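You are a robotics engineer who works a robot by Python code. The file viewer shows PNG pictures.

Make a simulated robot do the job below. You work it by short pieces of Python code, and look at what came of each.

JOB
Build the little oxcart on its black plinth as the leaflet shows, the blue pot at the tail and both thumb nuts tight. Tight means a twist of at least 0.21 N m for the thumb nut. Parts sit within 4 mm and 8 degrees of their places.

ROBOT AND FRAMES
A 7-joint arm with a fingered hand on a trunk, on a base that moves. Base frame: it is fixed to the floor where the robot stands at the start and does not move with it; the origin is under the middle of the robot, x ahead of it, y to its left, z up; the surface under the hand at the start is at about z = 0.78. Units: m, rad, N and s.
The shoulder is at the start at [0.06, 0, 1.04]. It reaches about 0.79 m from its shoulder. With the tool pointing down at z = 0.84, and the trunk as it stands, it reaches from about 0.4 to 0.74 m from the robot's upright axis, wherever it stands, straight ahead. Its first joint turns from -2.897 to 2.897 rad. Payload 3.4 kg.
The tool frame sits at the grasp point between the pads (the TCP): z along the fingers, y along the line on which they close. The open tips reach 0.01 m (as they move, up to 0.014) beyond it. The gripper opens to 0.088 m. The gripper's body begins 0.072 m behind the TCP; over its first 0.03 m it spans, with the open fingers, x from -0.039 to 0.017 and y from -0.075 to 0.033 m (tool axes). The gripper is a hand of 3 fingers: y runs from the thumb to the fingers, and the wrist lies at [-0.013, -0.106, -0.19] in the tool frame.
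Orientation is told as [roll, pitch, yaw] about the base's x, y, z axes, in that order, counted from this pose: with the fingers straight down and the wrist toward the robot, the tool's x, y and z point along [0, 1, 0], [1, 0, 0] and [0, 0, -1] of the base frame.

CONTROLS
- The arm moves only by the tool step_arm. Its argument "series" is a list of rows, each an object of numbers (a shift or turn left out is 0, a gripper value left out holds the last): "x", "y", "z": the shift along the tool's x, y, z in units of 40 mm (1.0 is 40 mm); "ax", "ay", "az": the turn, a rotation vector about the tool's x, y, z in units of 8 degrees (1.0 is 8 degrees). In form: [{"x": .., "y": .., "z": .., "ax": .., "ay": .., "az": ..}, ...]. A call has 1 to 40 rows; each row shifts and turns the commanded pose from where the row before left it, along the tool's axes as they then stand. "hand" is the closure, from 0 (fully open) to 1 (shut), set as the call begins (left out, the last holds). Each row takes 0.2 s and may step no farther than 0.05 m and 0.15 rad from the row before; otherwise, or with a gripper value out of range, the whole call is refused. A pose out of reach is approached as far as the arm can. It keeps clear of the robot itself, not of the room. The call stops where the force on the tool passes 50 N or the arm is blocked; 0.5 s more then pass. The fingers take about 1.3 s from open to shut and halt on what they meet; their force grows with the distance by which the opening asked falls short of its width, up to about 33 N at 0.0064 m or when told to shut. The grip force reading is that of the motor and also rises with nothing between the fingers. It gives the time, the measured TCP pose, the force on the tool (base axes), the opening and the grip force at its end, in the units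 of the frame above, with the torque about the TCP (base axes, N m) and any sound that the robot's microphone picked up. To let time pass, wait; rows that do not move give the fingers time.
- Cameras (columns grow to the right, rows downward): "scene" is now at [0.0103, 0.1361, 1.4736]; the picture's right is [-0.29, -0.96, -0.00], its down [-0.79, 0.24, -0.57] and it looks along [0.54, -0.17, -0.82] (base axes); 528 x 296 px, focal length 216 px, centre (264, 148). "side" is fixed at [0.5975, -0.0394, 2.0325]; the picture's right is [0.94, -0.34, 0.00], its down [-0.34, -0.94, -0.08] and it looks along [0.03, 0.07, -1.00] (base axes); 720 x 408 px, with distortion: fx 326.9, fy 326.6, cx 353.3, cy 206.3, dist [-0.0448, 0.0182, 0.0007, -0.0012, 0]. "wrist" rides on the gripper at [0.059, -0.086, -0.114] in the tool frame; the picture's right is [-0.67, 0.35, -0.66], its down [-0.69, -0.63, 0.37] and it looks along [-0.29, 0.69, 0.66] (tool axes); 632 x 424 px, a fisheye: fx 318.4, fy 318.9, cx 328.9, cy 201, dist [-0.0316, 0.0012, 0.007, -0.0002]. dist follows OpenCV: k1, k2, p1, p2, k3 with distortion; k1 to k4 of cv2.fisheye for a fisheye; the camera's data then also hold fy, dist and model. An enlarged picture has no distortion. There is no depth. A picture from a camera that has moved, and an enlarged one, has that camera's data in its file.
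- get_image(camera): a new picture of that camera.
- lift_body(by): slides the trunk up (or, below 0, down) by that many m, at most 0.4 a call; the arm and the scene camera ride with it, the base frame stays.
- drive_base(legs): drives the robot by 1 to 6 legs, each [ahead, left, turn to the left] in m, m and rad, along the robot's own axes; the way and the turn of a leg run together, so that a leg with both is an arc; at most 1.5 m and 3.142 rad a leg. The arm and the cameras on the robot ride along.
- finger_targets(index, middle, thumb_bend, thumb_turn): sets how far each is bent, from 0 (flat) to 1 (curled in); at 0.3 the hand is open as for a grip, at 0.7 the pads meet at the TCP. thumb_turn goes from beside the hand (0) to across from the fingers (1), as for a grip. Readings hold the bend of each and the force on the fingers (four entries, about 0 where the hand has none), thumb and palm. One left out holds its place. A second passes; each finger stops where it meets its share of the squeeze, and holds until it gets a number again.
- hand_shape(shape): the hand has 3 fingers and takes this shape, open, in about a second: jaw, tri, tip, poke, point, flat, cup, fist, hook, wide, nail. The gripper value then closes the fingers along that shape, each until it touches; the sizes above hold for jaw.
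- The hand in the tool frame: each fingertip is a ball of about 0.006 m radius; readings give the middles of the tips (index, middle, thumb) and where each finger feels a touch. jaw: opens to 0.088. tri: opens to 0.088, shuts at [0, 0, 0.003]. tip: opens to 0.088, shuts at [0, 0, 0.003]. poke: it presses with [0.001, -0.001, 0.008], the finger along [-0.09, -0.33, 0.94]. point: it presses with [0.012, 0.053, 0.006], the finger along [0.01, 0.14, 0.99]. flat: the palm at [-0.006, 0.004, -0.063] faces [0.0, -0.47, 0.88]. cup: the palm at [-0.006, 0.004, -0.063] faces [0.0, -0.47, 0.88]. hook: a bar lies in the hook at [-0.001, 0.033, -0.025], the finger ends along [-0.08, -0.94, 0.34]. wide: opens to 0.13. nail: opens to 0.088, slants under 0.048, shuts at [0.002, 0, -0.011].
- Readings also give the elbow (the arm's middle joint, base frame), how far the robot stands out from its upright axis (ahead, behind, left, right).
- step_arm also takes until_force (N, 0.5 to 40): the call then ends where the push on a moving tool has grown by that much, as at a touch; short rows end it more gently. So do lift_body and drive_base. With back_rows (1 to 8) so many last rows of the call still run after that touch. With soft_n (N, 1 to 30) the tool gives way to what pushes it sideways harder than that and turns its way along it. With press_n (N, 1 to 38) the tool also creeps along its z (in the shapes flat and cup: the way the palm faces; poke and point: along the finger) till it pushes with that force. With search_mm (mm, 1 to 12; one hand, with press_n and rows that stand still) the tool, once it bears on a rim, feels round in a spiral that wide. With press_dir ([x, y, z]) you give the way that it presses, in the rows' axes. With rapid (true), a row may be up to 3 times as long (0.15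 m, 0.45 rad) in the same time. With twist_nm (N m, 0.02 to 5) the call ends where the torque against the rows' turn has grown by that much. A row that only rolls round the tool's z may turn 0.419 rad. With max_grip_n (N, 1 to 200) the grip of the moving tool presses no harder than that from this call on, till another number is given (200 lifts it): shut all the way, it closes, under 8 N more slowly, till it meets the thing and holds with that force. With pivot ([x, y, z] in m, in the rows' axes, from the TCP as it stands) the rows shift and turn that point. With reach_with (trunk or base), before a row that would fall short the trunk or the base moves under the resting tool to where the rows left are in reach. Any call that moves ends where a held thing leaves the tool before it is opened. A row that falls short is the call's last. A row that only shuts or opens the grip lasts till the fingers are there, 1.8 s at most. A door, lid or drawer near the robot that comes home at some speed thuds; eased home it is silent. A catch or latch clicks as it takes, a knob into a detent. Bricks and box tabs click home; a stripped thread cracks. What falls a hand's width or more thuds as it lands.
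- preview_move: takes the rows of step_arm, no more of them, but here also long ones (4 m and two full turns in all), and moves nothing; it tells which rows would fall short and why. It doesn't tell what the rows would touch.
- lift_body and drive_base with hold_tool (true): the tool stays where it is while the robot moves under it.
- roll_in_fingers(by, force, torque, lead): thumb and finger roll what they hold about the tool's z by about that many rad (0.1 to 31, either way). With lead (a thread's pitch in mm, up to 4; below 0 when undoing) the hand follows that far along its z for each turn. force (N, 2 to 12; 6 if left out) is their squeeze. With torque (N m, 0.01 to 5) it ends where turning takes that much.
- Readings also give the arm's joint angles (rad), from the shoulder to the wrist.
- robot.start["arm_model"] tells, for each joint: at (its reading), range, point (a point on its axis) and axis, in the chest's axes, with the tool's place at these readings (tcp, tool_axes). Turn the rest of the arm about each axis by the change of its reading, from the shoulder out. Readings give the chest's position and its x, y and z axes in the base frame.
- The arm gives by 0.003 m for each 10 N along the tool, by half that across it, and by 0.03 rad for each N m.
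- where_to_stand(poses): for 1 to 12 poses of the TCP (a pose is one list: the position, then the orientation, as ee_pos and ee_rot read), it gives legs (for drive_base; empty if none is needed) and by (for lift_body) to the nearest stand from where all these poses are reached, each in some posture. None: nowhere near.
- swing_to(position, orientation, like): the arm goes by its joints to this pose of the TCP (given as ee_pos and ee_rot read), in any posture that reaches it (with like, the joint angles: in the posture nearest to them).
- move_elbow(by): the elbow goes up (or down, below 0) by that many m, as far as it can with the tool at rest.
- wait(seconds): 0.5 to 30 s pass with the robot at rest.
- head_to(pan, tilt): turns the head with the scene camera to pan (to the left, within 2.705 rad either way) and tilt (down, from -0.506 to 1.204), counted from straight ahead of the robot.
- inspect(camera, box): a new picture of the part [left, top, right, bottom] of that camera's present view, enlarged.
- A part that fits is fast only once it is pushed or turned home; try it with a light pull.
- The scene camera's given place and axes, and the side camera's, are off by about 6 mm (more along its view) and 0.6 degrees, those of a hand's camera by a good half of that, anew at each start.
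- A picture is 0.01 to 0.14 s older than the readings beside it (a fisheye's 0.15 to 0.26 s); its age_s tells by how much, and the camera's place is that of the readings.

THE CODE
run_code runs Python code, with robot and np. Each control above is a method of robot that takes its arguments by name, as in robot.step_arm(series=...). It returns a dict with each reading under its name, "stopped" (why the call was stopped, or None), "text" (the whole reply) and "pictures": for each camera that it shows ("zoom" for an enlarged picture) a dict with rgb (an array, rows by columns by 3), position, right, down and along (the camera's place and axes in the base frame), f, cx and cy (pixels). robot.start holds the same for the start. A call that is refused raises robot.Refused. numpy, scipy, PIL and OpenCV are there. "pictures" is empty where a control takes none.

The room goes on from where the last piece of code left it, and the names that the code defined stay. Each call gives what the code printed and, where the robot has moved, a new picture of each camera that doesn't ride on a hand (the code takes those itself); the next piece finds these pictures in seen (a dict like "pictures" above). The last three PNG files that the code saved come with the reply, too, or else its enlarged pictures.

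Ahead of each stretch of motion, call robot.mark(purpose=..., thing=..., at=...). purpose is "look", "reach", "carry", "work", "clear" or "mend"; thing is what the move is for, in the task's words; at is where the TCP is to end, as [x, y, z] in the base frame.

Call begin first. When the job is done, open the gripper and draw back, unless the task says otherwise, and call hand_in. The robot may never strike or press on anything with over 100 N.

Request:
begin()

```text
The code runs in /workdir/runs/start0.
time_s: 0.0
ee_pos: [0.2487, -0.2925, 1.1182]
ee_rot: [0.0, 0.0, 0.0]
contact_force: [0.4, -0.1, 0.2]
torque: [-0.04, 0.01, -0.01]
finger_gap: 0.0877
grip_force: 0.1
shape: jaw
bend: [0.3, 0.3, 0.3, 0.97]
finger forces: [0.0, 0.1, 0.0, 0.0, 0.0, 0.1]
fingertips: [[0.005, 0.0495, 0.0017], [-0.009, 0.0494, 0.0028], [-0.0004, -0.0499, 0.0011]]
joint angles: [-0.206, -0.466, -1.155, 1.775, 0.112, 1.187, -1.012]
elbow: [-0.0362, -0.052, 1.2778]
trunk travel left (down, up): [-0.513, 0.077]
robot x, y, heading: [0.0007, 0.0, 0.004]
stands out: [0.314, 0.245, 0.238, 0.354]
chest position: [-0.001, -0.0007, 1.0396]
chest axes: [[1.0, 0.0, 0.0009], [0.0, 1.0, -0.0001], [-0.0009, 0.0001, 1.0]]
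head pan, tilt: [-0.297, 0.967]
at 0 s; pictures: scene, side
```

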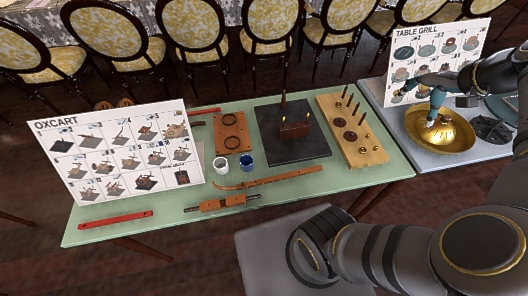

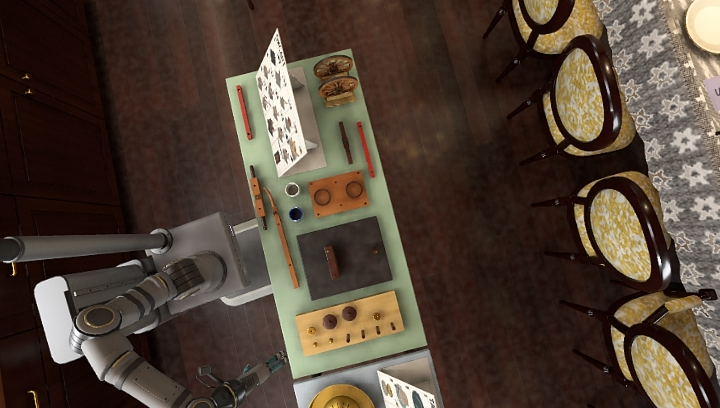

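```python
from PIL import Image
import cv2, json
print(robot.start.keys())
print(robot.start['arm_model'])
def save(p,name):
    Image.fromarray(np.asarray(p['rgb']).astype(np.uint8)).save(name)
r=robot.inspect(camera='scene',box=[20,90,210,215])
z=r['pictures']['zoom']
print({k:(v if k!='rgb' else v.shape) for k,v in z.items()})
print(r['text'])
```

```text
dict_keys(['stopped', 'text', 'time_s', 'ee_pos', 'ee_rot', 'contact_force', 'torque', 'finger_gap', 'grip_force', 'shape', 'bend', 'finger forces', 'fingertips', 'joint angles', 'elbow', 'trunk travel left (down, up)', 'robot x, y, heading', 'stands out', 'chest position', 'chest axes', 'head pan, tilt', 'pictures', 'arm_model'])
{'at': [-0.20577, -0.46618, -1.15593, 1.77552, 0.11205, 1.1863, -1.01316], 'range': [[-2.86234, 2.86234], [-1.46608, 2.05949], [-2.56563, 2.56563], [0.03491, 2.56563], [-2.86234, 2.86234], [-2.00713, 2.00713], [-3.00197, 3.00197]], 'point': [[0.0608, -0.0001, -0.1532], [0.061, -0.0001, 0.0003], [0.0267, -0.0073, 0.0701], [-0.0349, -0.0522, 0.2392], [0.0156, -0.1392, 0.2699], [0.146, -0.3053, 0.2689], [0.1881, -0.3053, 0.2129]], 'axis': [[-0.0009, 0.0001, -1.0], [-0.2043, 0.9789, 0.0003], [-0.4391, -0.0919, 0.8937], [0.7184, 0.5615, 0.4107], [0.6176, -0.7865, -0.0049], [0.6781, 0.5292, 0.51], [0.6011, 0.0001, -0.7992]], 'slides': [False, False, False, False, False, False, False], 'tcp': [0.2517, -0.2926, 0.079], 'tool_axes': [[-0.0001, 1.0, 0.0], [1.0, 0.0001, -0.0009], [-0.0009, 0.0, -1.0]]}
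{'position': array([0.0103, 0.1361, 1.4736]), 'right': array([-2.922e-01, -9.564e-01, -2.000e-04]), 'down': array([-0.787 ,  0.2406, -0.5682]), 'along': array([ 0.5434, -0.1659, -0.8229]), 'f': 510.3, 'cx': 616.8, 'cy': 137.3, 'age_s': 0.101, 'rgb': (296, 528, 3)}
2.37 times; it has an f, cx and cy of its own
at 0 s; pictures: 002_zoom.png
```

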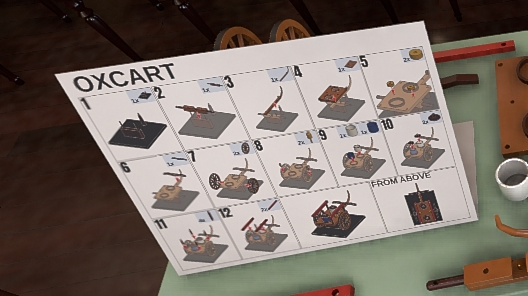

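```python
def zoom(cam,box,name=None,up=1):
    r=robot.inspect(camera=cam,box=[float(b) for b in box])
    z=r['pictures']['zoom']
    if name:
        im=Image.fromarray(np.asarray(z['rgb']).astype(np.uint8))
        if up!=1: im=im.resize((int(im.width*up),int(im.height*up)),Image.LANCZOS)
        im.save(name)
    return z
z1=zoom('scene',[40,113,128,162],'a.png',2.5)
z2=zoom('scene',[108,100,196,149],'b.png',2.5)
z3=zoom('scene',[52,143,140,192],'c.png',2.5)
```

```text
at 0 s; pictures: a.png, b.png, c.png
```

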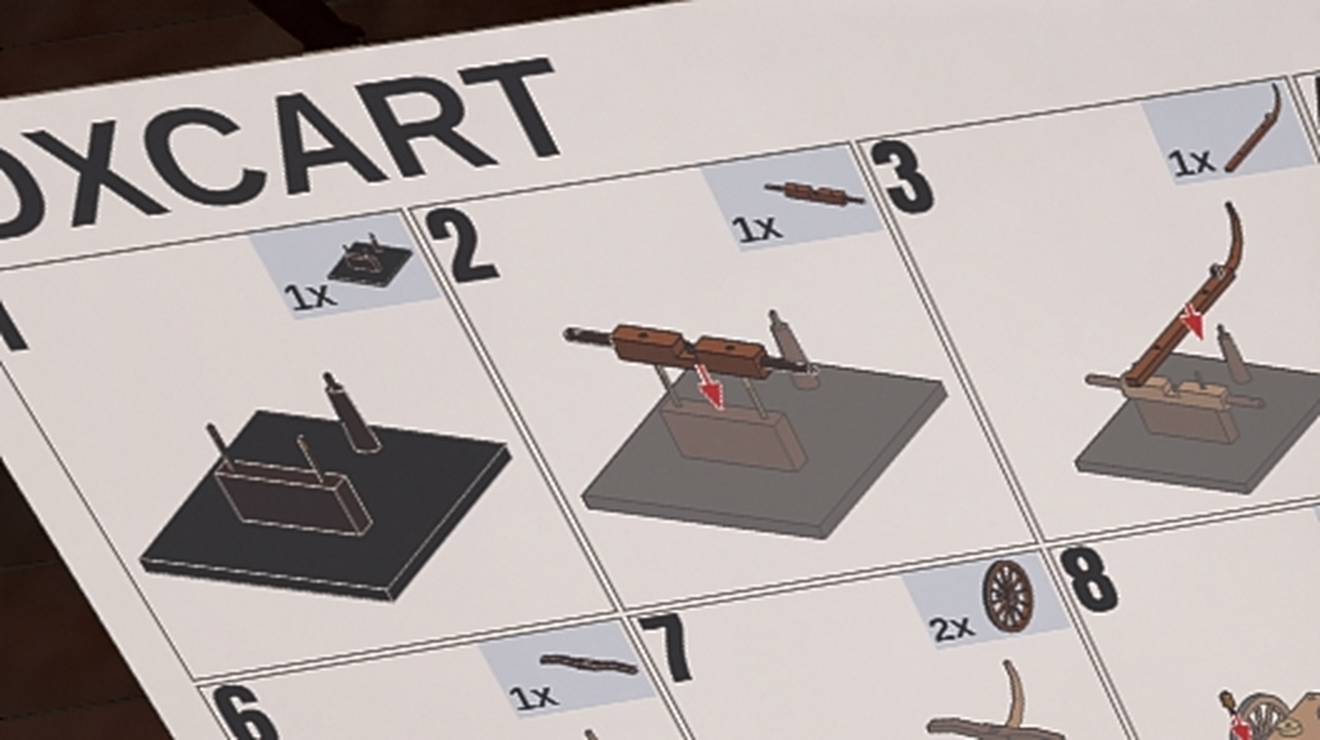

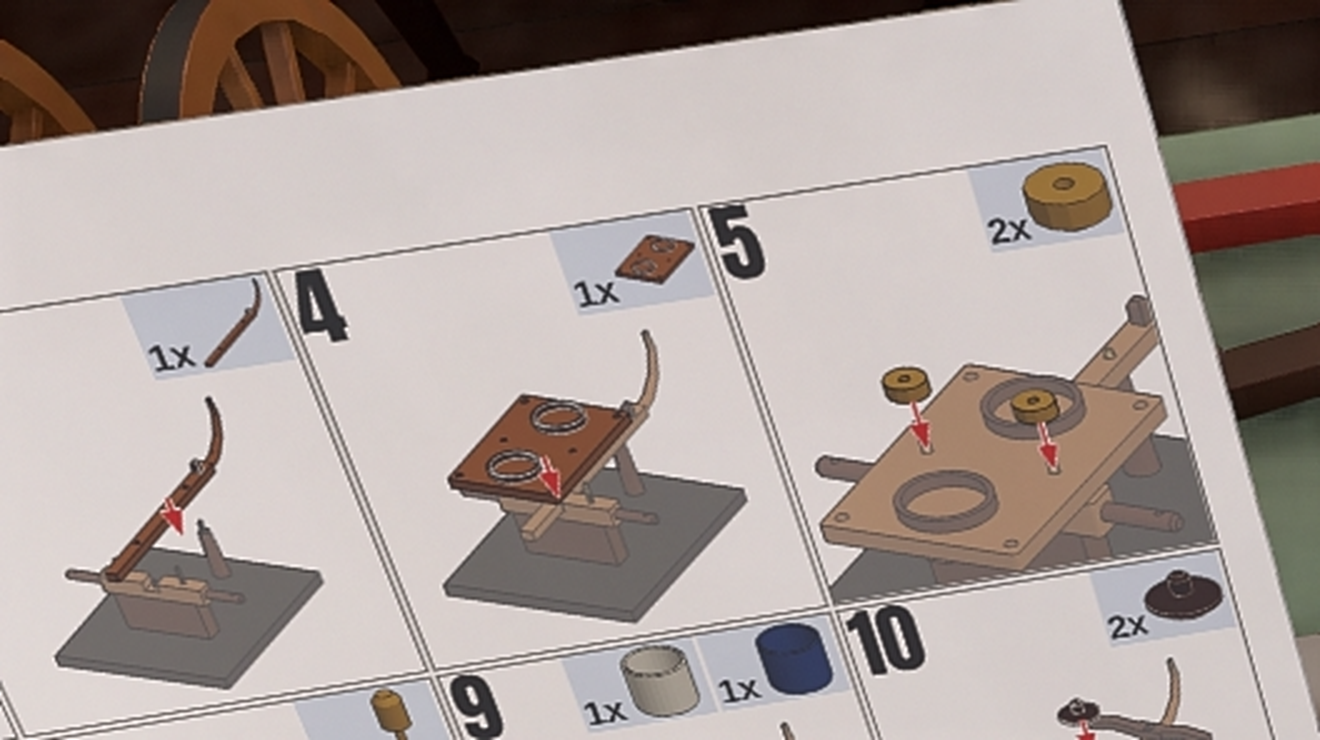

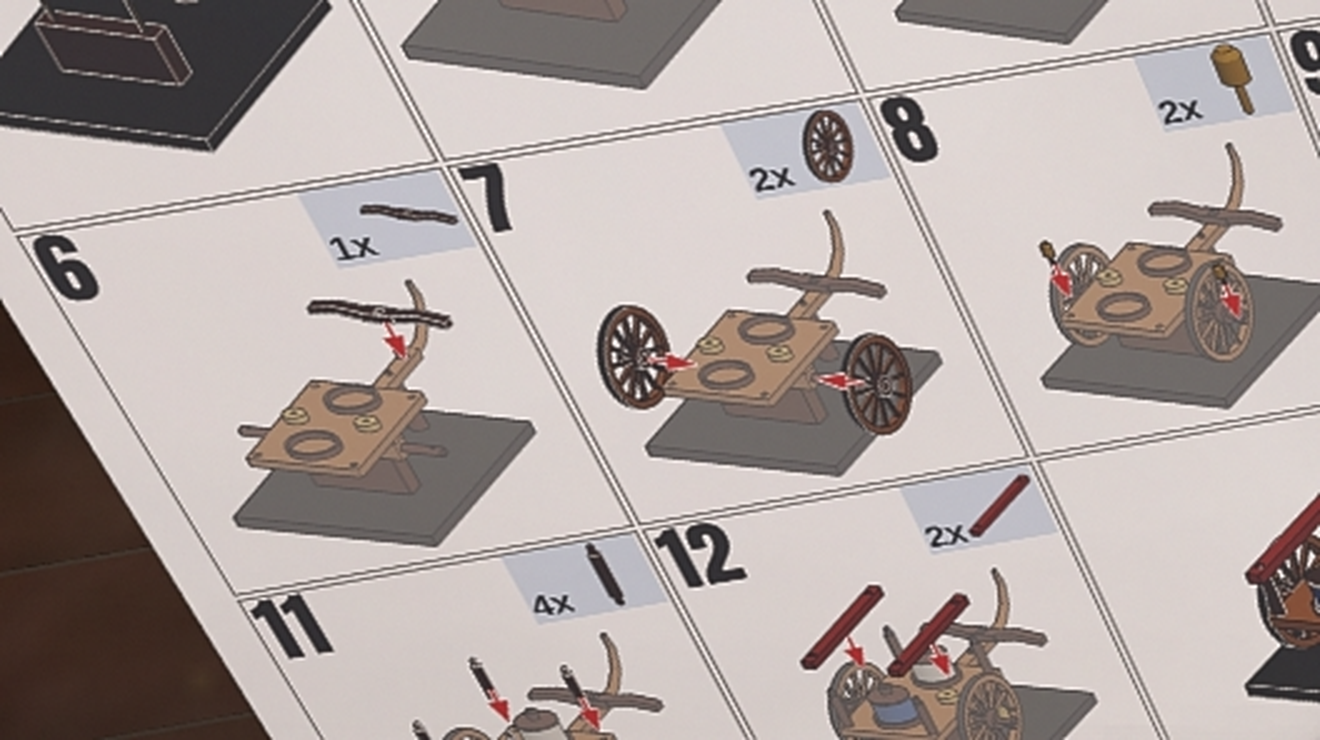

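```python
z1=zoom('scene',[118,128,206,177],'a.png',2.5)
z2=zoom('scene',[62,162,150,211],'b.png',2.5)
z3=zoom('scene',[122,152,210,201],'c.png',2.5)
```

```text
at 0 s; pictures: a.png, b.png, c.png
```

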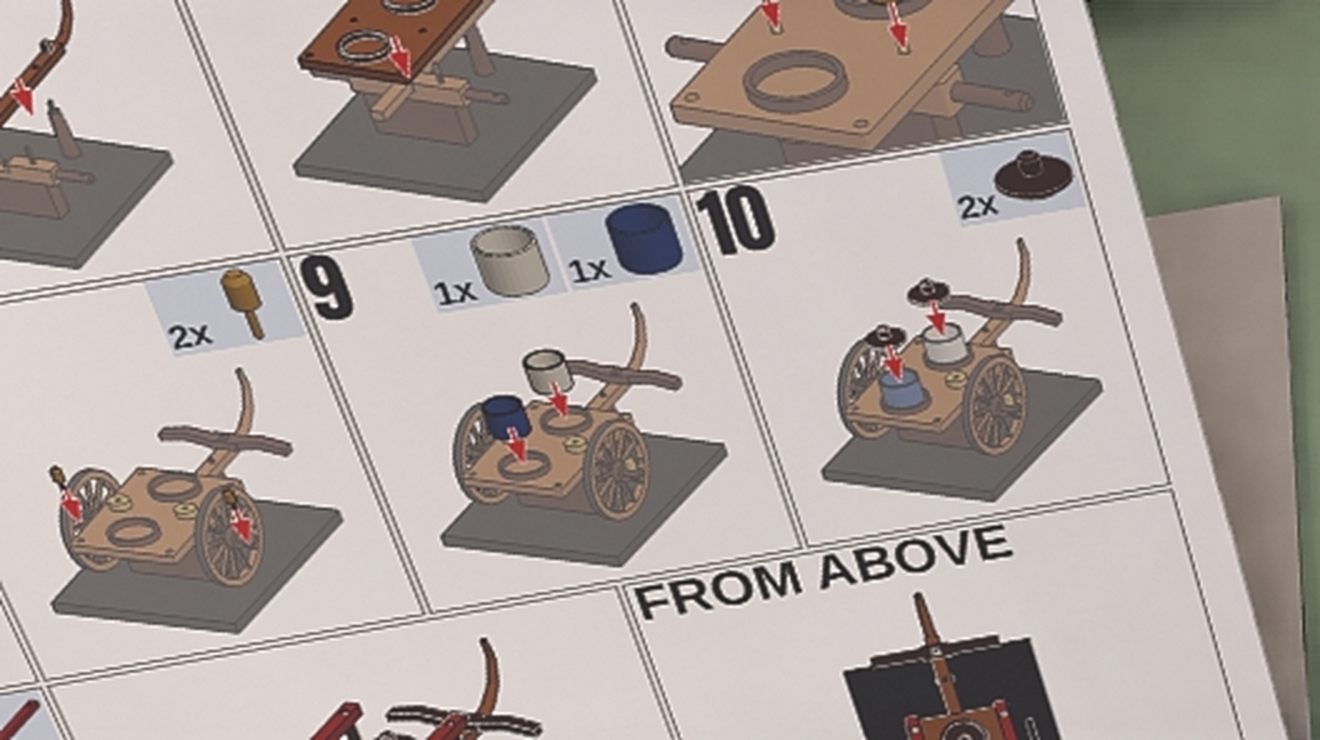

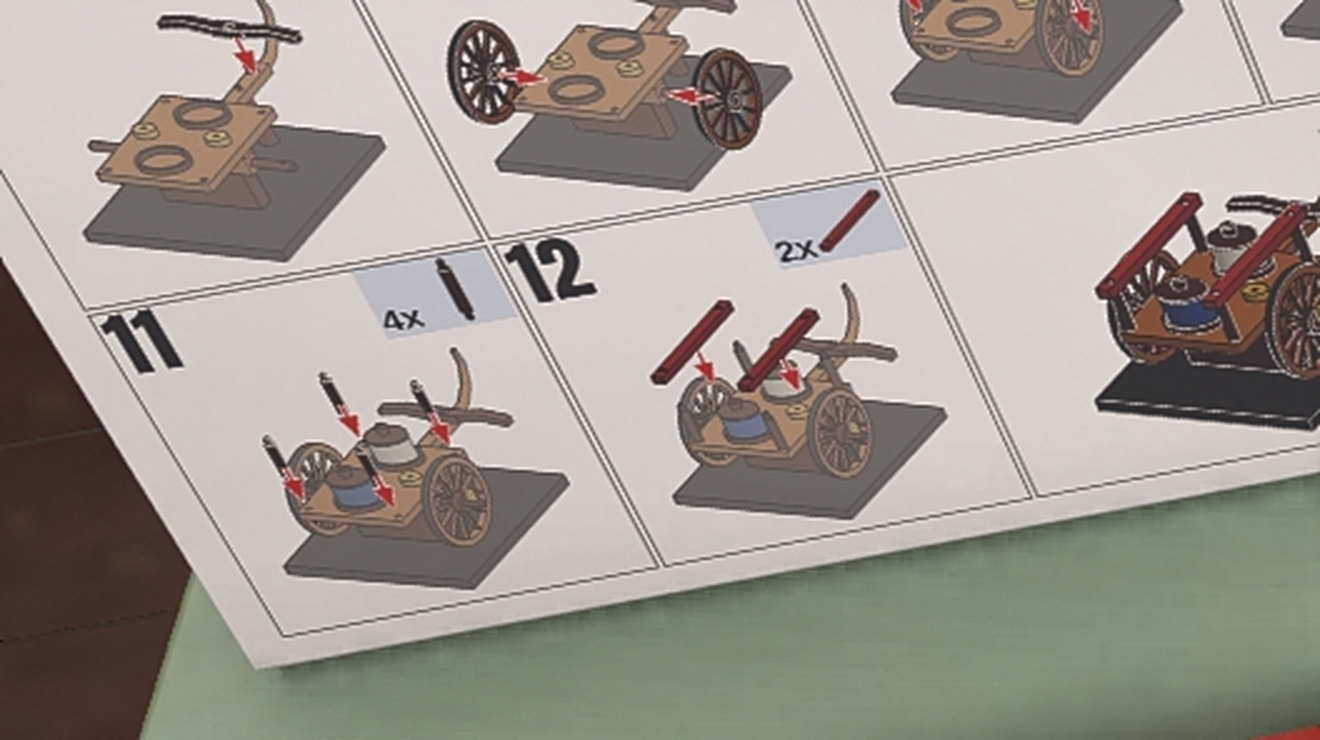

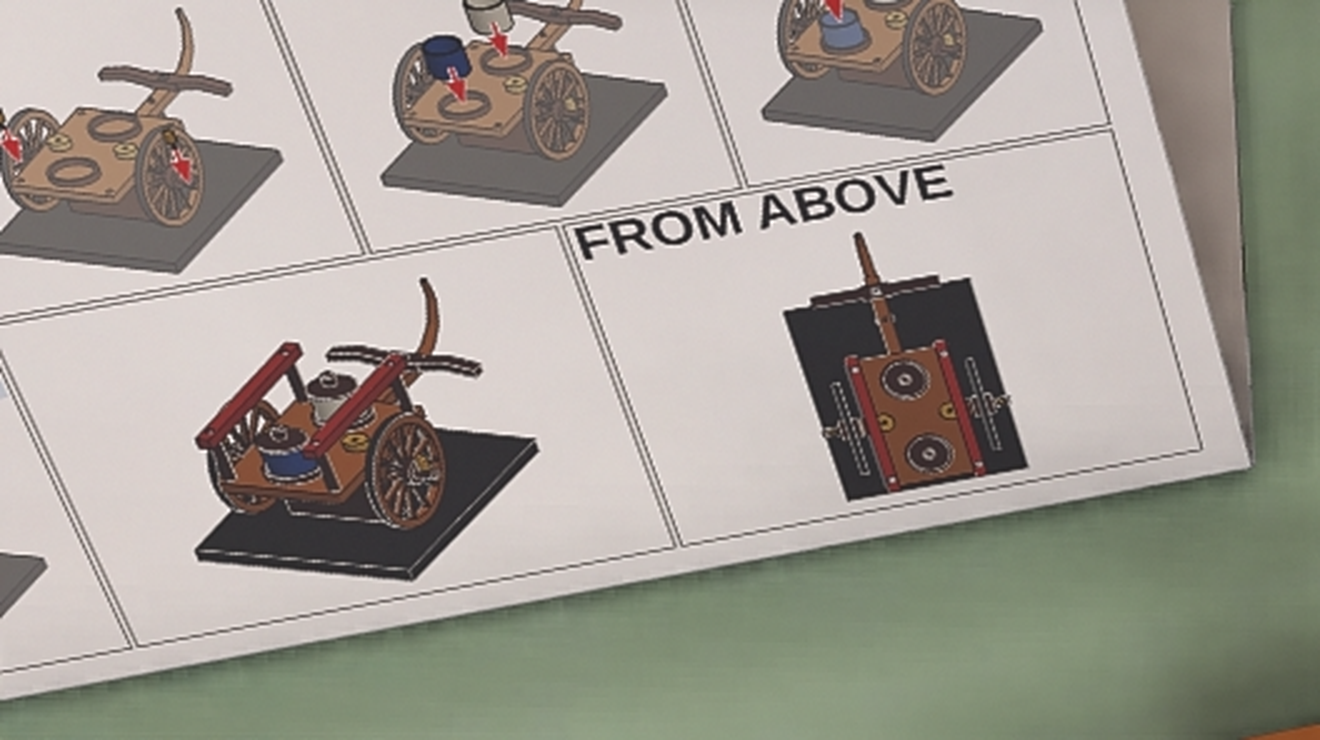

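```python
z1=zoom('scene',[245,85,400,172],'a.png',2.5)
z2=zoom('scene',[175,140,335,230],'b.png',2.5)
z3=zoom('side',[225,170,425,370],'c.png',2)
print(z3['rgb'].shape)
```

```text
(411, 720, 3)
at 0 s; pictures: a.png, b.png, c.png
```

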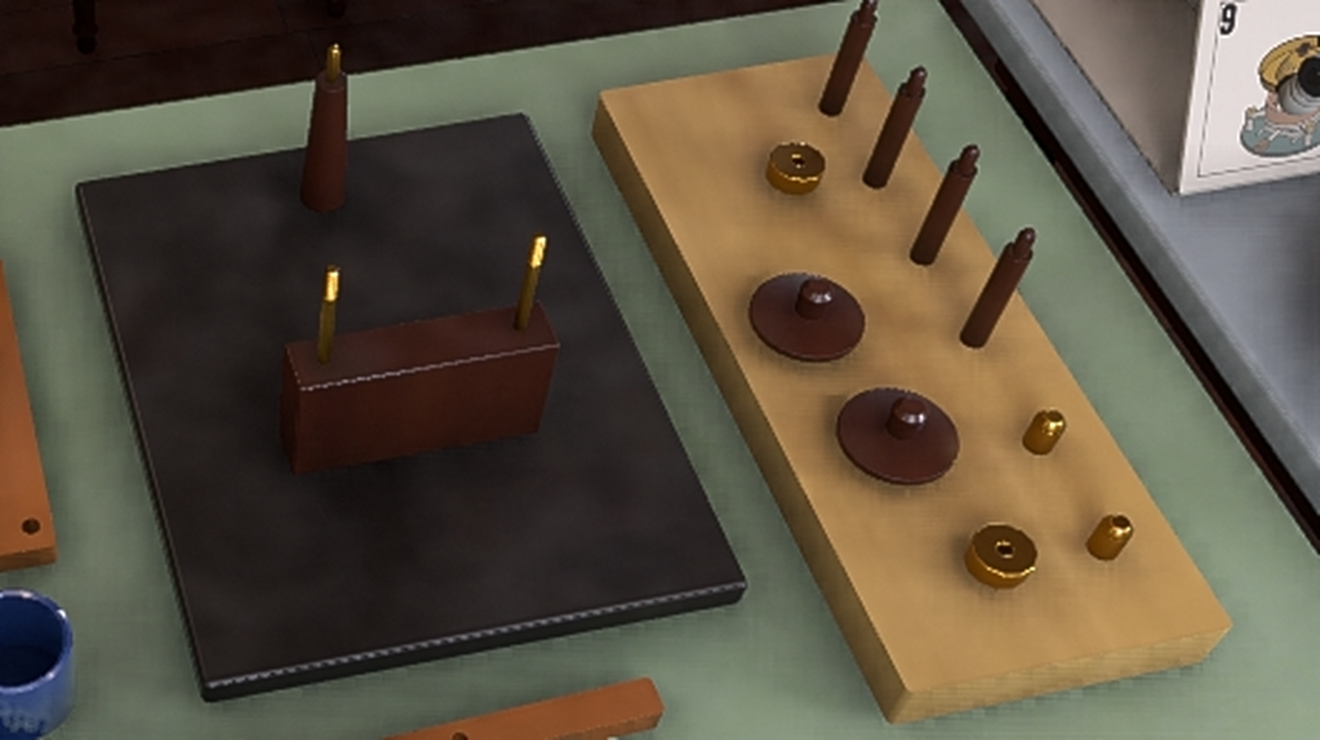

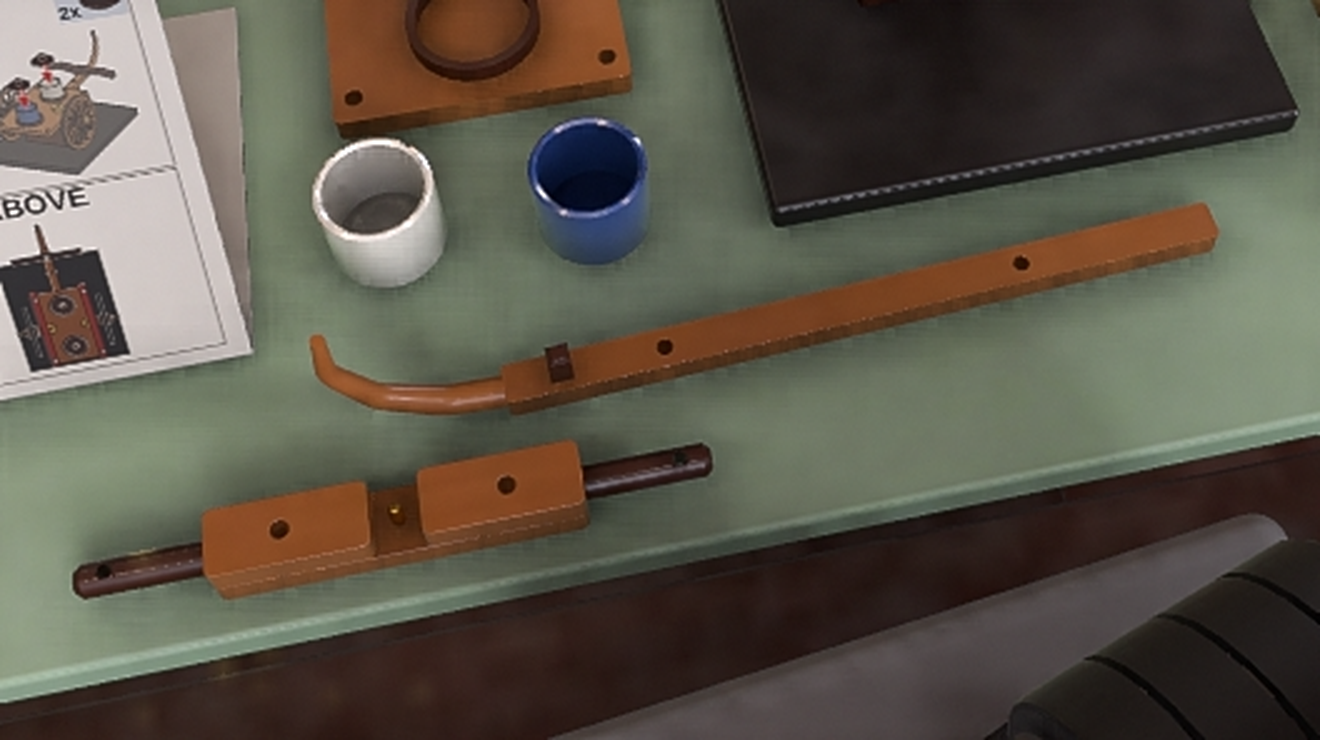

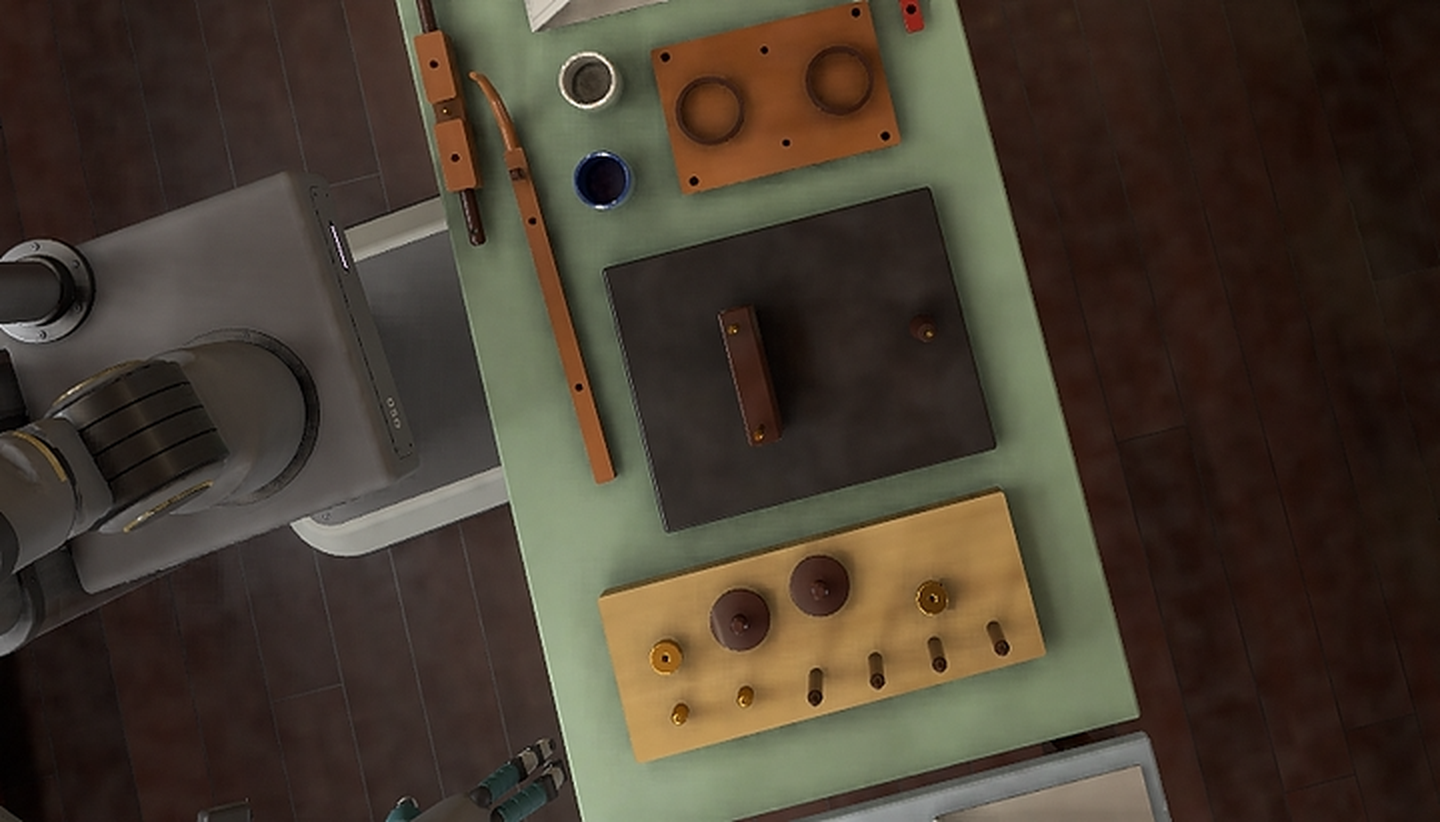

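```python
z3=zoom('side',[215,40,415,200],'a.png',2)
z2=zoom('side',[285,45,385,115],'b.png',2)
z1=zoom('scene',[160,90,270,160],'c.png',2.5)
print(robot.start['pictures']['side'].keys(), {k:v for k,v in robot.start['pictures']['side'].items() if k!='rgb'})
print({k:v for k,v in robot.start['pictures']['scene'].items() if k!='rgb'})
```

```text
dict_keys(['position', 'right', 'down', 'along', 'f', 'cx', 'cy', 'fy', 'dist', 'model', 'age_s', 'rgb']) {'position': array([ 0.5975, -0.0394,  2.0325]), 'right': array([ 0.9395, -0.3427,  0.    ]), 'down': array([-0.3417, -0.9368, -0.0755]), 'along': array([ 0.0259,  0.0709, -0.9971]), 'f': 326.9, 'cx': 353.3, 'cy': 206.3, 'fy': 326.6, 'dist': array([-0.0448,  0.0182,  0.0007, -0.0012,  0.    ]), 'model': 'radial', 'age_s': 0.111}
{'position': array([0.0103, 0.1361, 1.4736]), 'right': array([-2.922e-01, -9.564e-01, -2.000e-04]), 'down': array([-0.787 ,  0.2406, -0.5682]), 'along': array([ 0.5434, -0.1659, -0.8229]), 'f': 215.5, 'cx': 264.0, 'cy': 148.0, 'age_s': 0.101}
at 0 s; pictures: a.png, b.png, c.png
```

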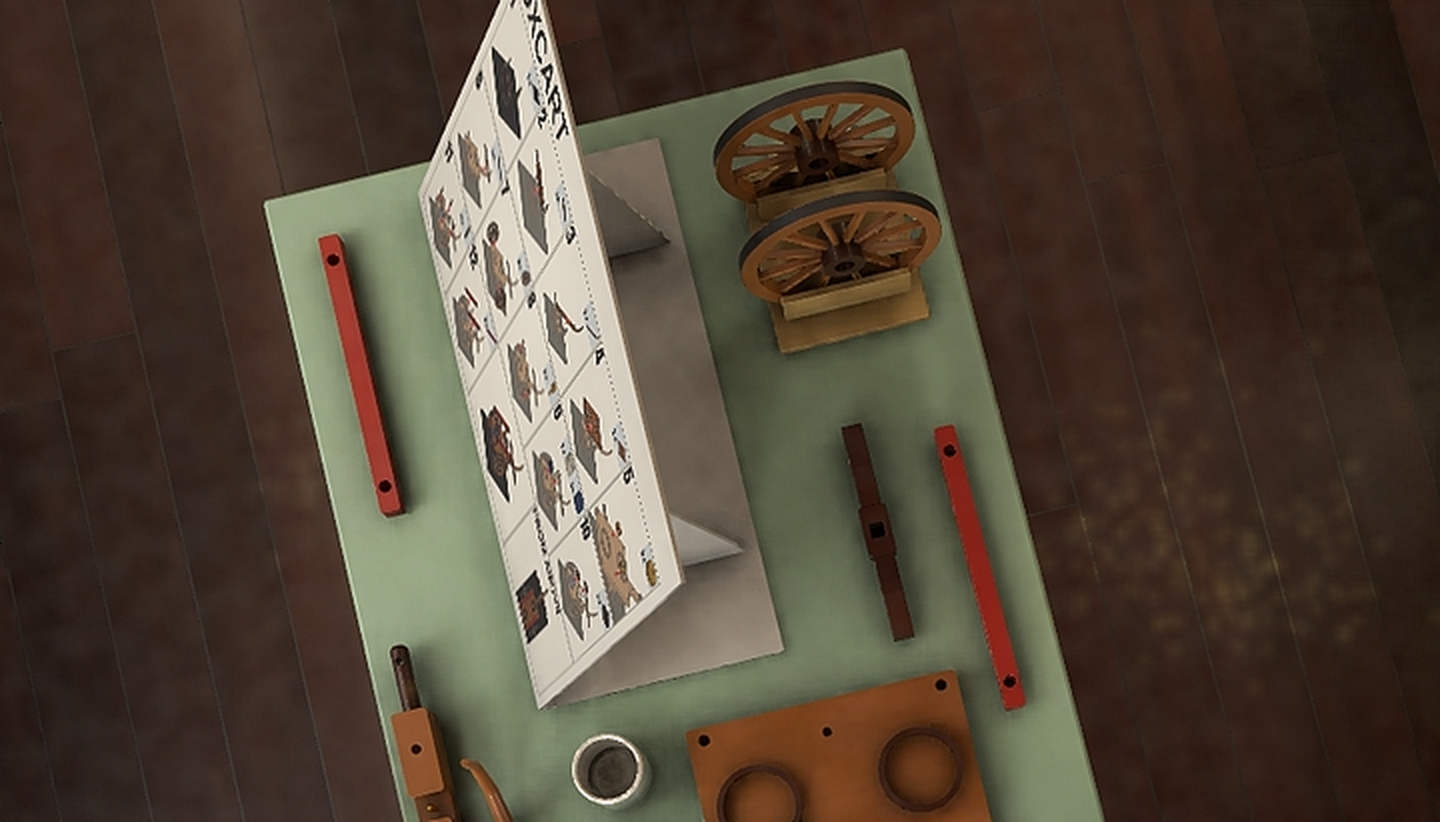

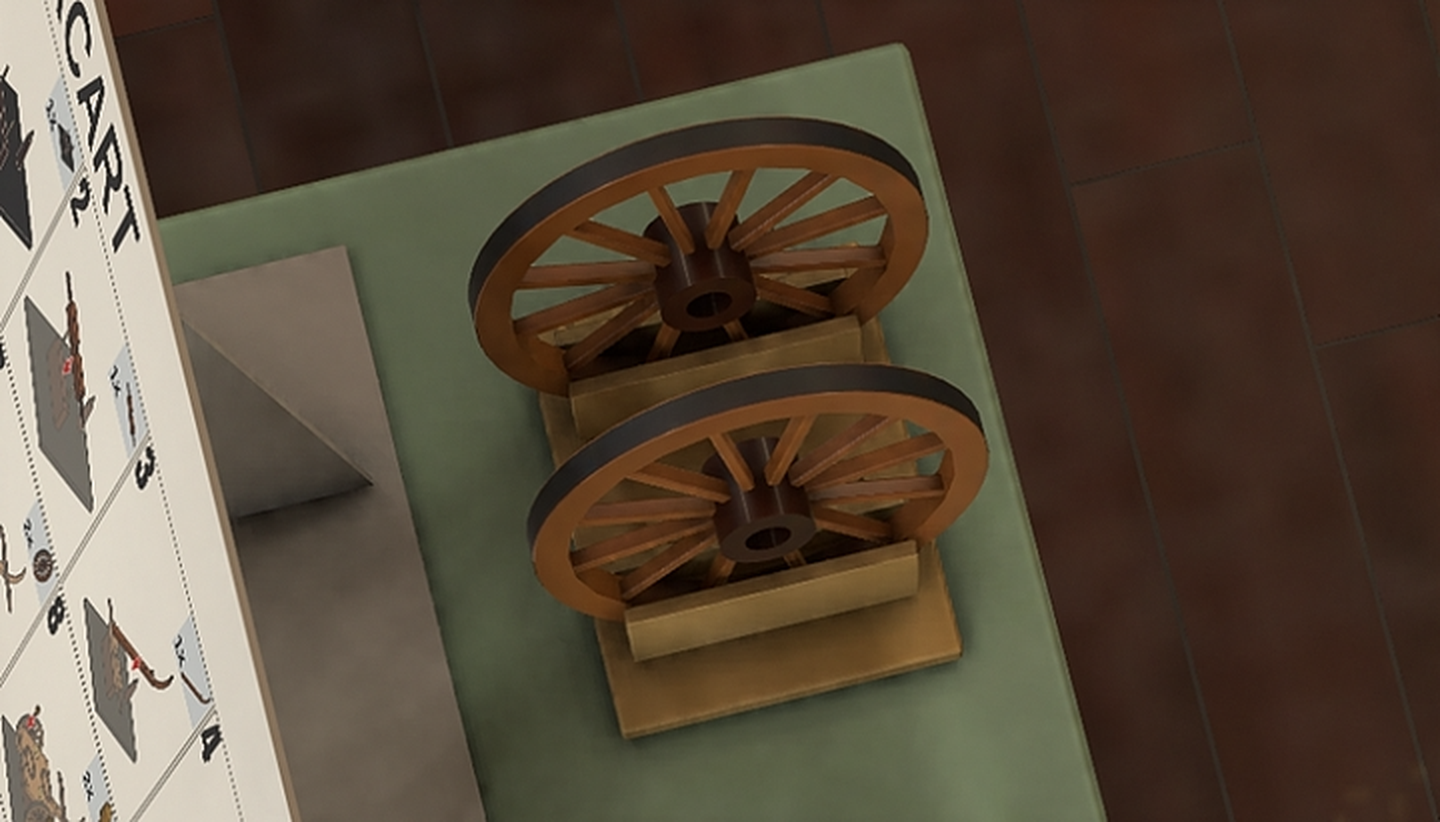

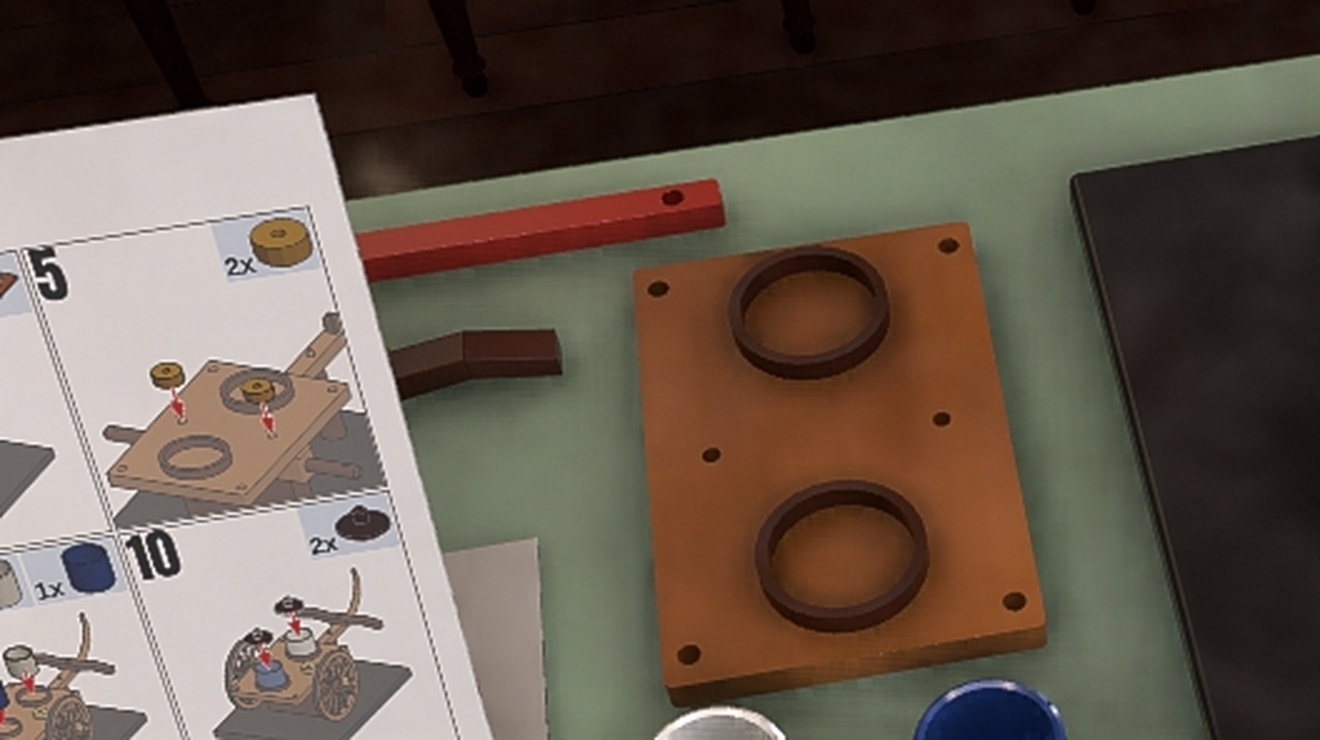

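```python
from PIL import ImageDraw
from scipy.spatial.transform import Rotation as Rot
from scipy.optimize import least_squares
np.set_printoptions(precision=4,suppress=True,linewidth=160)
def camR(p):
    M=np.array([p['right'],p['down'],p['along']],float).T
    u,s,vt=np.linalg.svd(M); return u@vt
def proj(p,P):
    P=np.atleast_2d(np.array(P,float))
    q=(P-np.array(p['position']))@camR(p)
    x=q[:,0]/q[:,2]; y=q[:,1]/q[:,2]
    fy=p.get('fy',p['f'])
    if 'dist' in p and p.get('model')=='radial':
        k1,k2,p1,p2,k3=p['dist']; r2=x*x+y*y; g=1+k1*r2+k2*r2**2+k3*r2**3
        x,y=x*g+2*p1*x*y+p2*(r2+2*x*x), y*g+p1*(r2+2*y*y)+2*p2*x*y
    elif 'dist' in p:
        k=p['dist']; r=np.hypot(q[:,0],q[:,1])+1e-12; th=np.arctan2(r,q[:,2])
        td=th*(1+k[0]*th**2+k[1]*th**4+k[2]*th**6+k[3]*th**8)
        x=q[:,0]/r*td; y=q[:,1]/r*td
    out=np.c_[p['f']*x+p['cx'],fy*y+p['cy']]
    return out[0] if len(out)==1 else out
def ray(p,uv):
    fy=p.get('fy',p['f'])
    x=(uv[0]-p['cx'])/p['f']; y=(uv[1]-p['cy'])/fy
    if 'dist' in p and p.get('model')=='radial':
        k1,k2,p1,p2,k3=p['dist']; x0,y0=x,y
        for i in range(30):
            r2=x*x+y*y; g=1+k1*r2+k2*r2**2+k3*r2**3
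            x=(x0-2*p1*x*y-p2*(r2+2*x*x))/g; y=(y0-p1*(r2+2*y*y)-2*p2*x*y)/g
        d=np.array([x,y,1.])
    elif 'dist' in p:
        k=p['dist']; td=np.hypot(x,y)+1e-12; th=td
        for i in range(30): th=td/(1+k[0]*th**2+k[1]*th**4+k[2]*th**6+k[3]*th**8)
        d=np.array([x/td*np.sin(th),y/td*np.sin(th),np.cos(th)])
    else: d=np.array([x,y,1.])
    d=camR(p)@d
    return np.array(p['position'],float),d/np.linalg.norm(d)
def onz(p,uv,z):
    o,d=ray(p,uv); return o+d*(z-o[2])/d[2]
def tri(rays):
    A=np.zeros((3,3)); b=np.zeros(3)
    for o,d in rays:
        M=np.eye(3)-np.outer(d,d); A+=M; b+=M@o
    P=np.linalg.solve(A,b)
    return P,[np.linalg.norm(np.cross(P-o,d)) for o,d in rays]
def show(z,name,up=2.5,crop=None,grid=20,marks=None,gain=1.0,gamma=1.0):
    a=np.asarray(z['rgb']).astype(float)
    a=np.clip(255*(np.clip(a*gain/255,0,1))**gamma,0,255).astype(np.uint8)
    im=Image.fromarray(a); x0=y0=0
    if crop is not None:
        x0,y0=int(crop[0]),int(crop[1]); im=im.crop([int(c) for c in crop])
    W,H=im.size
    im=im.resize((int(W*up),int(H*up)),Image.BICUBIC); d=ImageDraw.Draw(im)
    if grid:
        for x in range((x0//grid+1)*grid,x0+W,grid):
            X=(x-x0)*up; d.line([X,0,X,8],fill=(0,255,255)); d.text((X+2,8),str(x),fill=(0,255,255))
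        for y in range((y0//grid+1)*grid,y0+H,grid):
            Y=(y-y0)*up; d.line([0,Y,8,Y],fill=(0,255,255)); d.text((10,Y-5),str(y),fill=(0,255,255))
    if marks is not None:
        for m in np.atleast_2d(marks):
            X=(m[0]-x0)*up; Y=(m[1]-y0)*up
            d.line([X-5,Y,X+5,Y],fill=(0,255,0)); d.line([X,Y-5,X,Y+5],fill=(0,255,0))
    if name: im.save(name)
    return im
SC0=robot.start['pictures']['scene']; SD0=robot.start['pictures']['side']
def zat(cam,base,P,mag=6):
    uv=proj(base,P); H,W=base['rgb'].shape[:2]
    w=W/mag; h=H/mag
    l=min(max(uv[0]-w/2,0),W-w); t=min(max(uv[1]-h/2,0),H-h)
    return zoom(cam,[l,t,l+w,t+h])
for nm,uv in dict(tableNL=(225,78),tableFL=(350,48),tableFR=(428,345),tableNR=(292,380)).items():
    print(nm,onz(SD0,uv,0.78))
for nm,uv in dict(axle=(259,197),pole=(283,240),white=(293,189),blue=(296,214),bed=(338,194),block=(331,262),post=(375,251),yoke=(346,143),rail1=(244,113),rail2=(366,150),wheel1=(339,91),wheel2=(334,70)).items():
    print(nm,onz(SD0,uv,0.8))
A1=zat('side',SD0,[0.55,-0.08,0.85]); A2=zat('scene',SC0,[0.56,-0.08,0.85])
show(A1,'a.png',2,gamma=0.7); show(A2,'b.png',2.5,gamma=0.7)
print({k:v for k,v in A1.items() if k!='rgb'},A1['rgb'].shape)
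```

```text
tableNL [0.3243 0.7112 0.78  ]
tableFL [0.8375 0.6562 0.78  ]
tableFR [ 0.7148 -0.5379  0.78  ]
tableNR [ 0.1923 -0.4835  0.78  ]
axle [0.3051 0.2044 0.8   ]
pole [0.3378 0.0194 0.8   ]
white [0.4369 0.1888 0.8   ]
blue [0.4162 0.095  0.8   ]
bed [0.591  0.1121 0.8   ]
block [ 0.4797 -0.1195  0.8   ]
post [ 0.6483 -0.1375  0.8   ]
yoke [0.6869 0.2874 0.8   ]
rail1 [0.3549 0.5369 0.8   ]
rail2 [0.7497 0.2353 0.8   ]
wheel1 [0.7322 0.4924 0.8   ]
wheel2 [0.743  0.5803 0.8   ]
{'position': array([ 0.5975, -0.0394,  2.0325]), 'right': array([ 0.9395, -0.3427,  0.    ]), 'down': array([-0.3417, -0.9368, -0.0755]), 'along': array([ 0.0259,  0.0709, -0.9971]), 'f': 1955.8, 'cx': 411.2, 'cy': -34.0, 'age_s': 0.111} (411, 720, 3)
at 0 s; pictures: a.png, b.png
```

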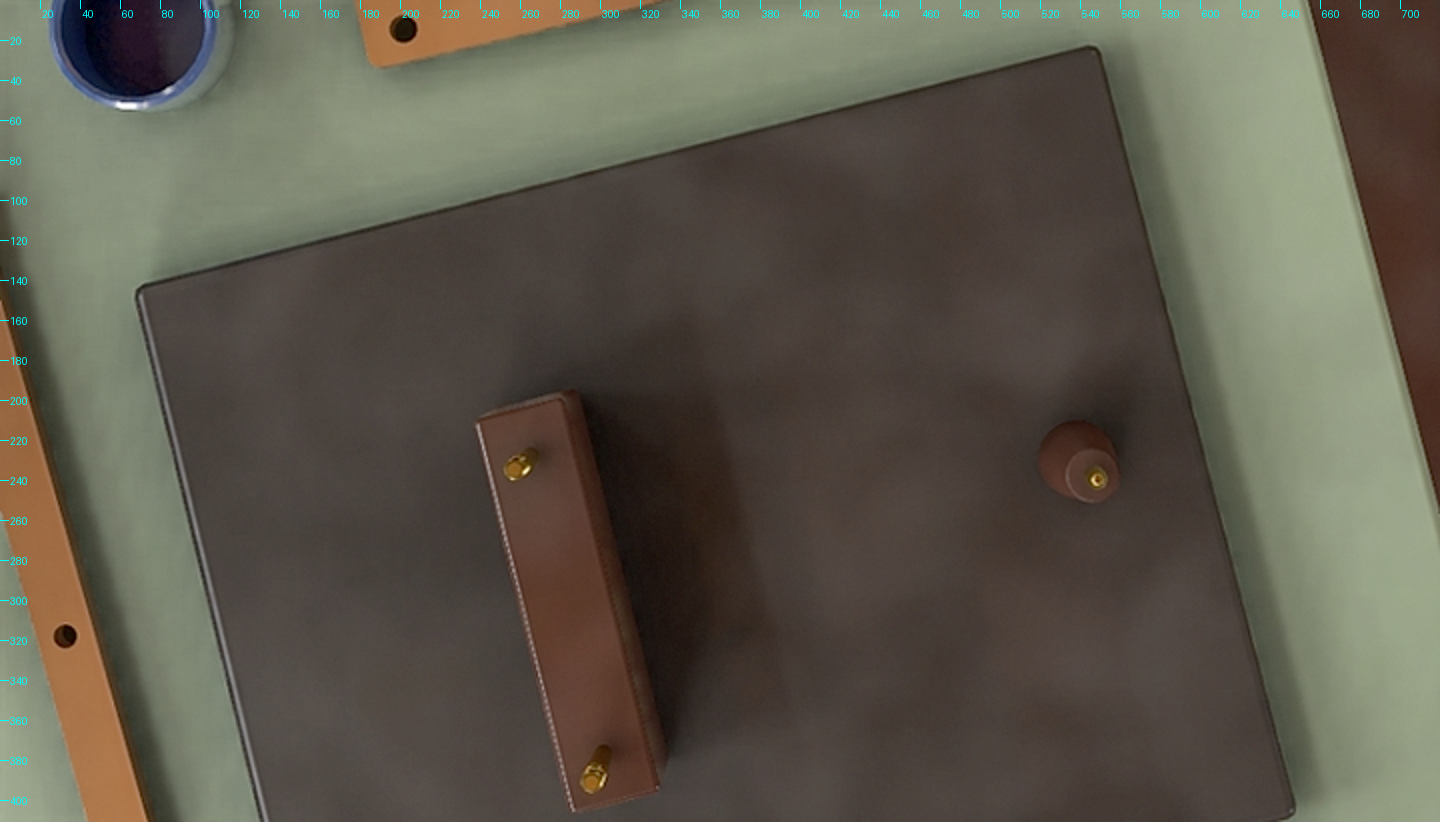

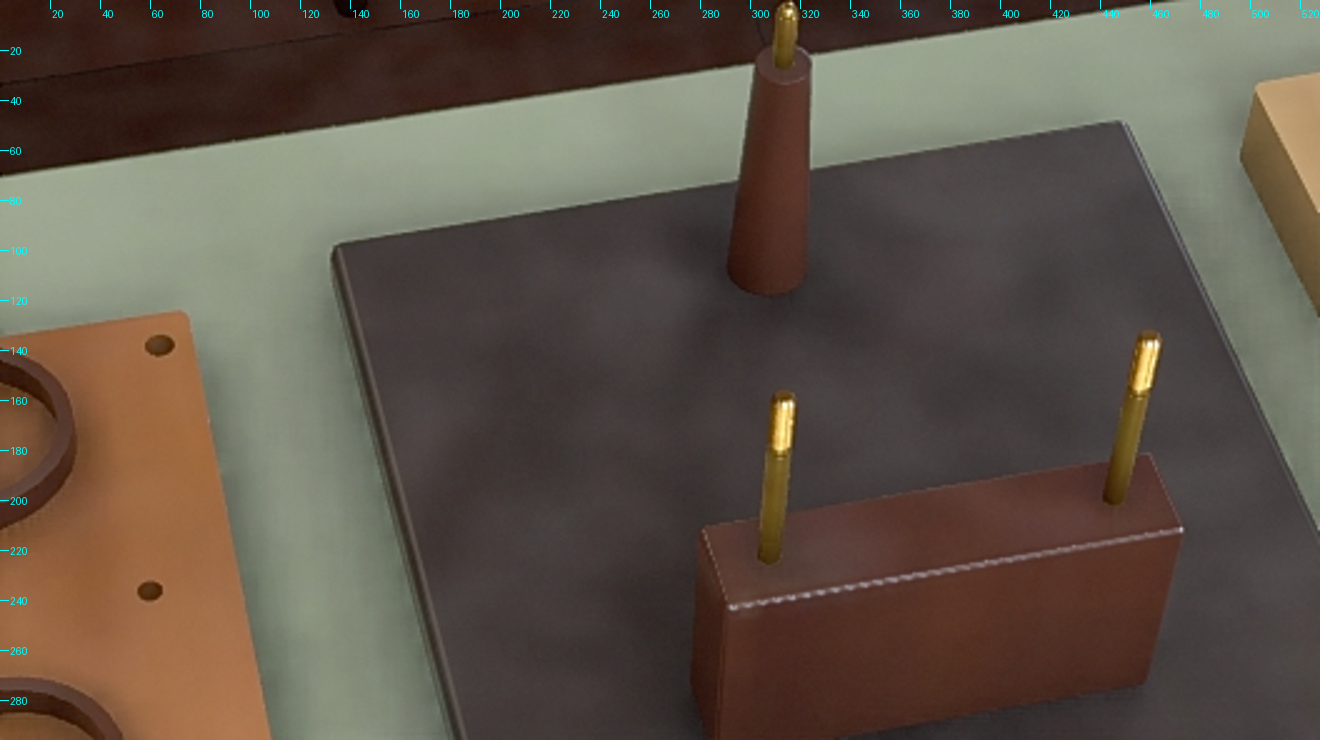

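```python
OBS={}  # name -> list of (camid, pic geometry, uv)
def geo(p): return {k:v for k,v in p.items() if k!='rgb'}
def ob(name,cam,p,X,Y,up=1,x0=0,y0=0):
    OBS.setdefault(name,[]).append((cam,geo(p),(x0+X/up,y0+Y/up)))
ob('studL_top','side',A1,516,468,2); ob('studL_top','scene',A2,784,397,2.5)
ob('studR_top','side',A1,592,781,2); ob('studR_top','scene',A2,1149,337,2.5)
ob('post_top','side',A1,1098,479,2); ob('post_top','scene',A2,787,5,2.5)
ob('post_sh','side',A1,1092,475.5,2); ob('post_sh','scene',A2,783.5,63,2.5)
ob('pl_FL','side',A1,1098,45,2); ob('pl_FL','scene',A2,335,245,2.5)
ob('pl_FR','side',A1,1295,812,2); ob('pl_FR','scene',A2,1125,120,2.5)
ob('blk_NL','side',A1,476,418,2); ob('blk_NL','scene',A2,729,609,2.5)
ob('blk_NR','side',A1,574,812,2); ob('blk_NR','scene',A2,1184,529,2.5)
ob('blk_FR','side',A1,660,791,2); ob('blk_FR','scene',A2,1151,453,2.5)
for k,v in OBS.items():
    print(k,*tri([ray(p,uv) for c,p,uv in v]))
B1=zat('side',SD0,[0.34,0.19,0.80]); B2=zat('scene',SC0,[0.31,0.20,0.80])
show(B1,'a.png',2,gamma=0.7); show(B2,'b.png',2.5,gamma=0.7)
```

```text
studL_top [ 0.4904 -0.0784  0.9117] [np.float64(0.005336938551396406), np.float64(0.005336938551396414)]
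studR_top [ 0.4811 -0.1676  0.914 ] [np.float64(0.0047226100895577695), np.float64(0.004722610089557821)]
post_top [ 0.6464 -0.1392  0.8864] [np.float64(0.004300055210945378), np.float64(0.004300055210945302)]
post_sh [ 0.6459 -0.1395  0.8664] [np.float64(0.0044642975485971155), np.float64(0.0044642975485971355)]
pl_FL [ 0.6987 -0.0207  0.7819] [np.float64(0.006149119399261845), np.float64(0.0061491193992619314)]
pl_FR [ 0.6722 -0.2661  0.7889] [np.float64(0.004838048909232916), np.float64(0.004838048909233022)]
blk_NL [ 0.4783 -0.0632  0.8529] [np.float64(0.00644145672317892), np.float64(0.006441456723178818)]
blk_NR [ 0.4668 -0.1811  0.8557] [np.float64(0.00511586353628839), np.float64(0.005115863536288396)]
blk_FR [ 0.493  -0.1839  0.8551] [np.float64(0.004900267770327135), np.float64(0.004900267770327076)]
at 0 s; pictures: a.png, b.png
```

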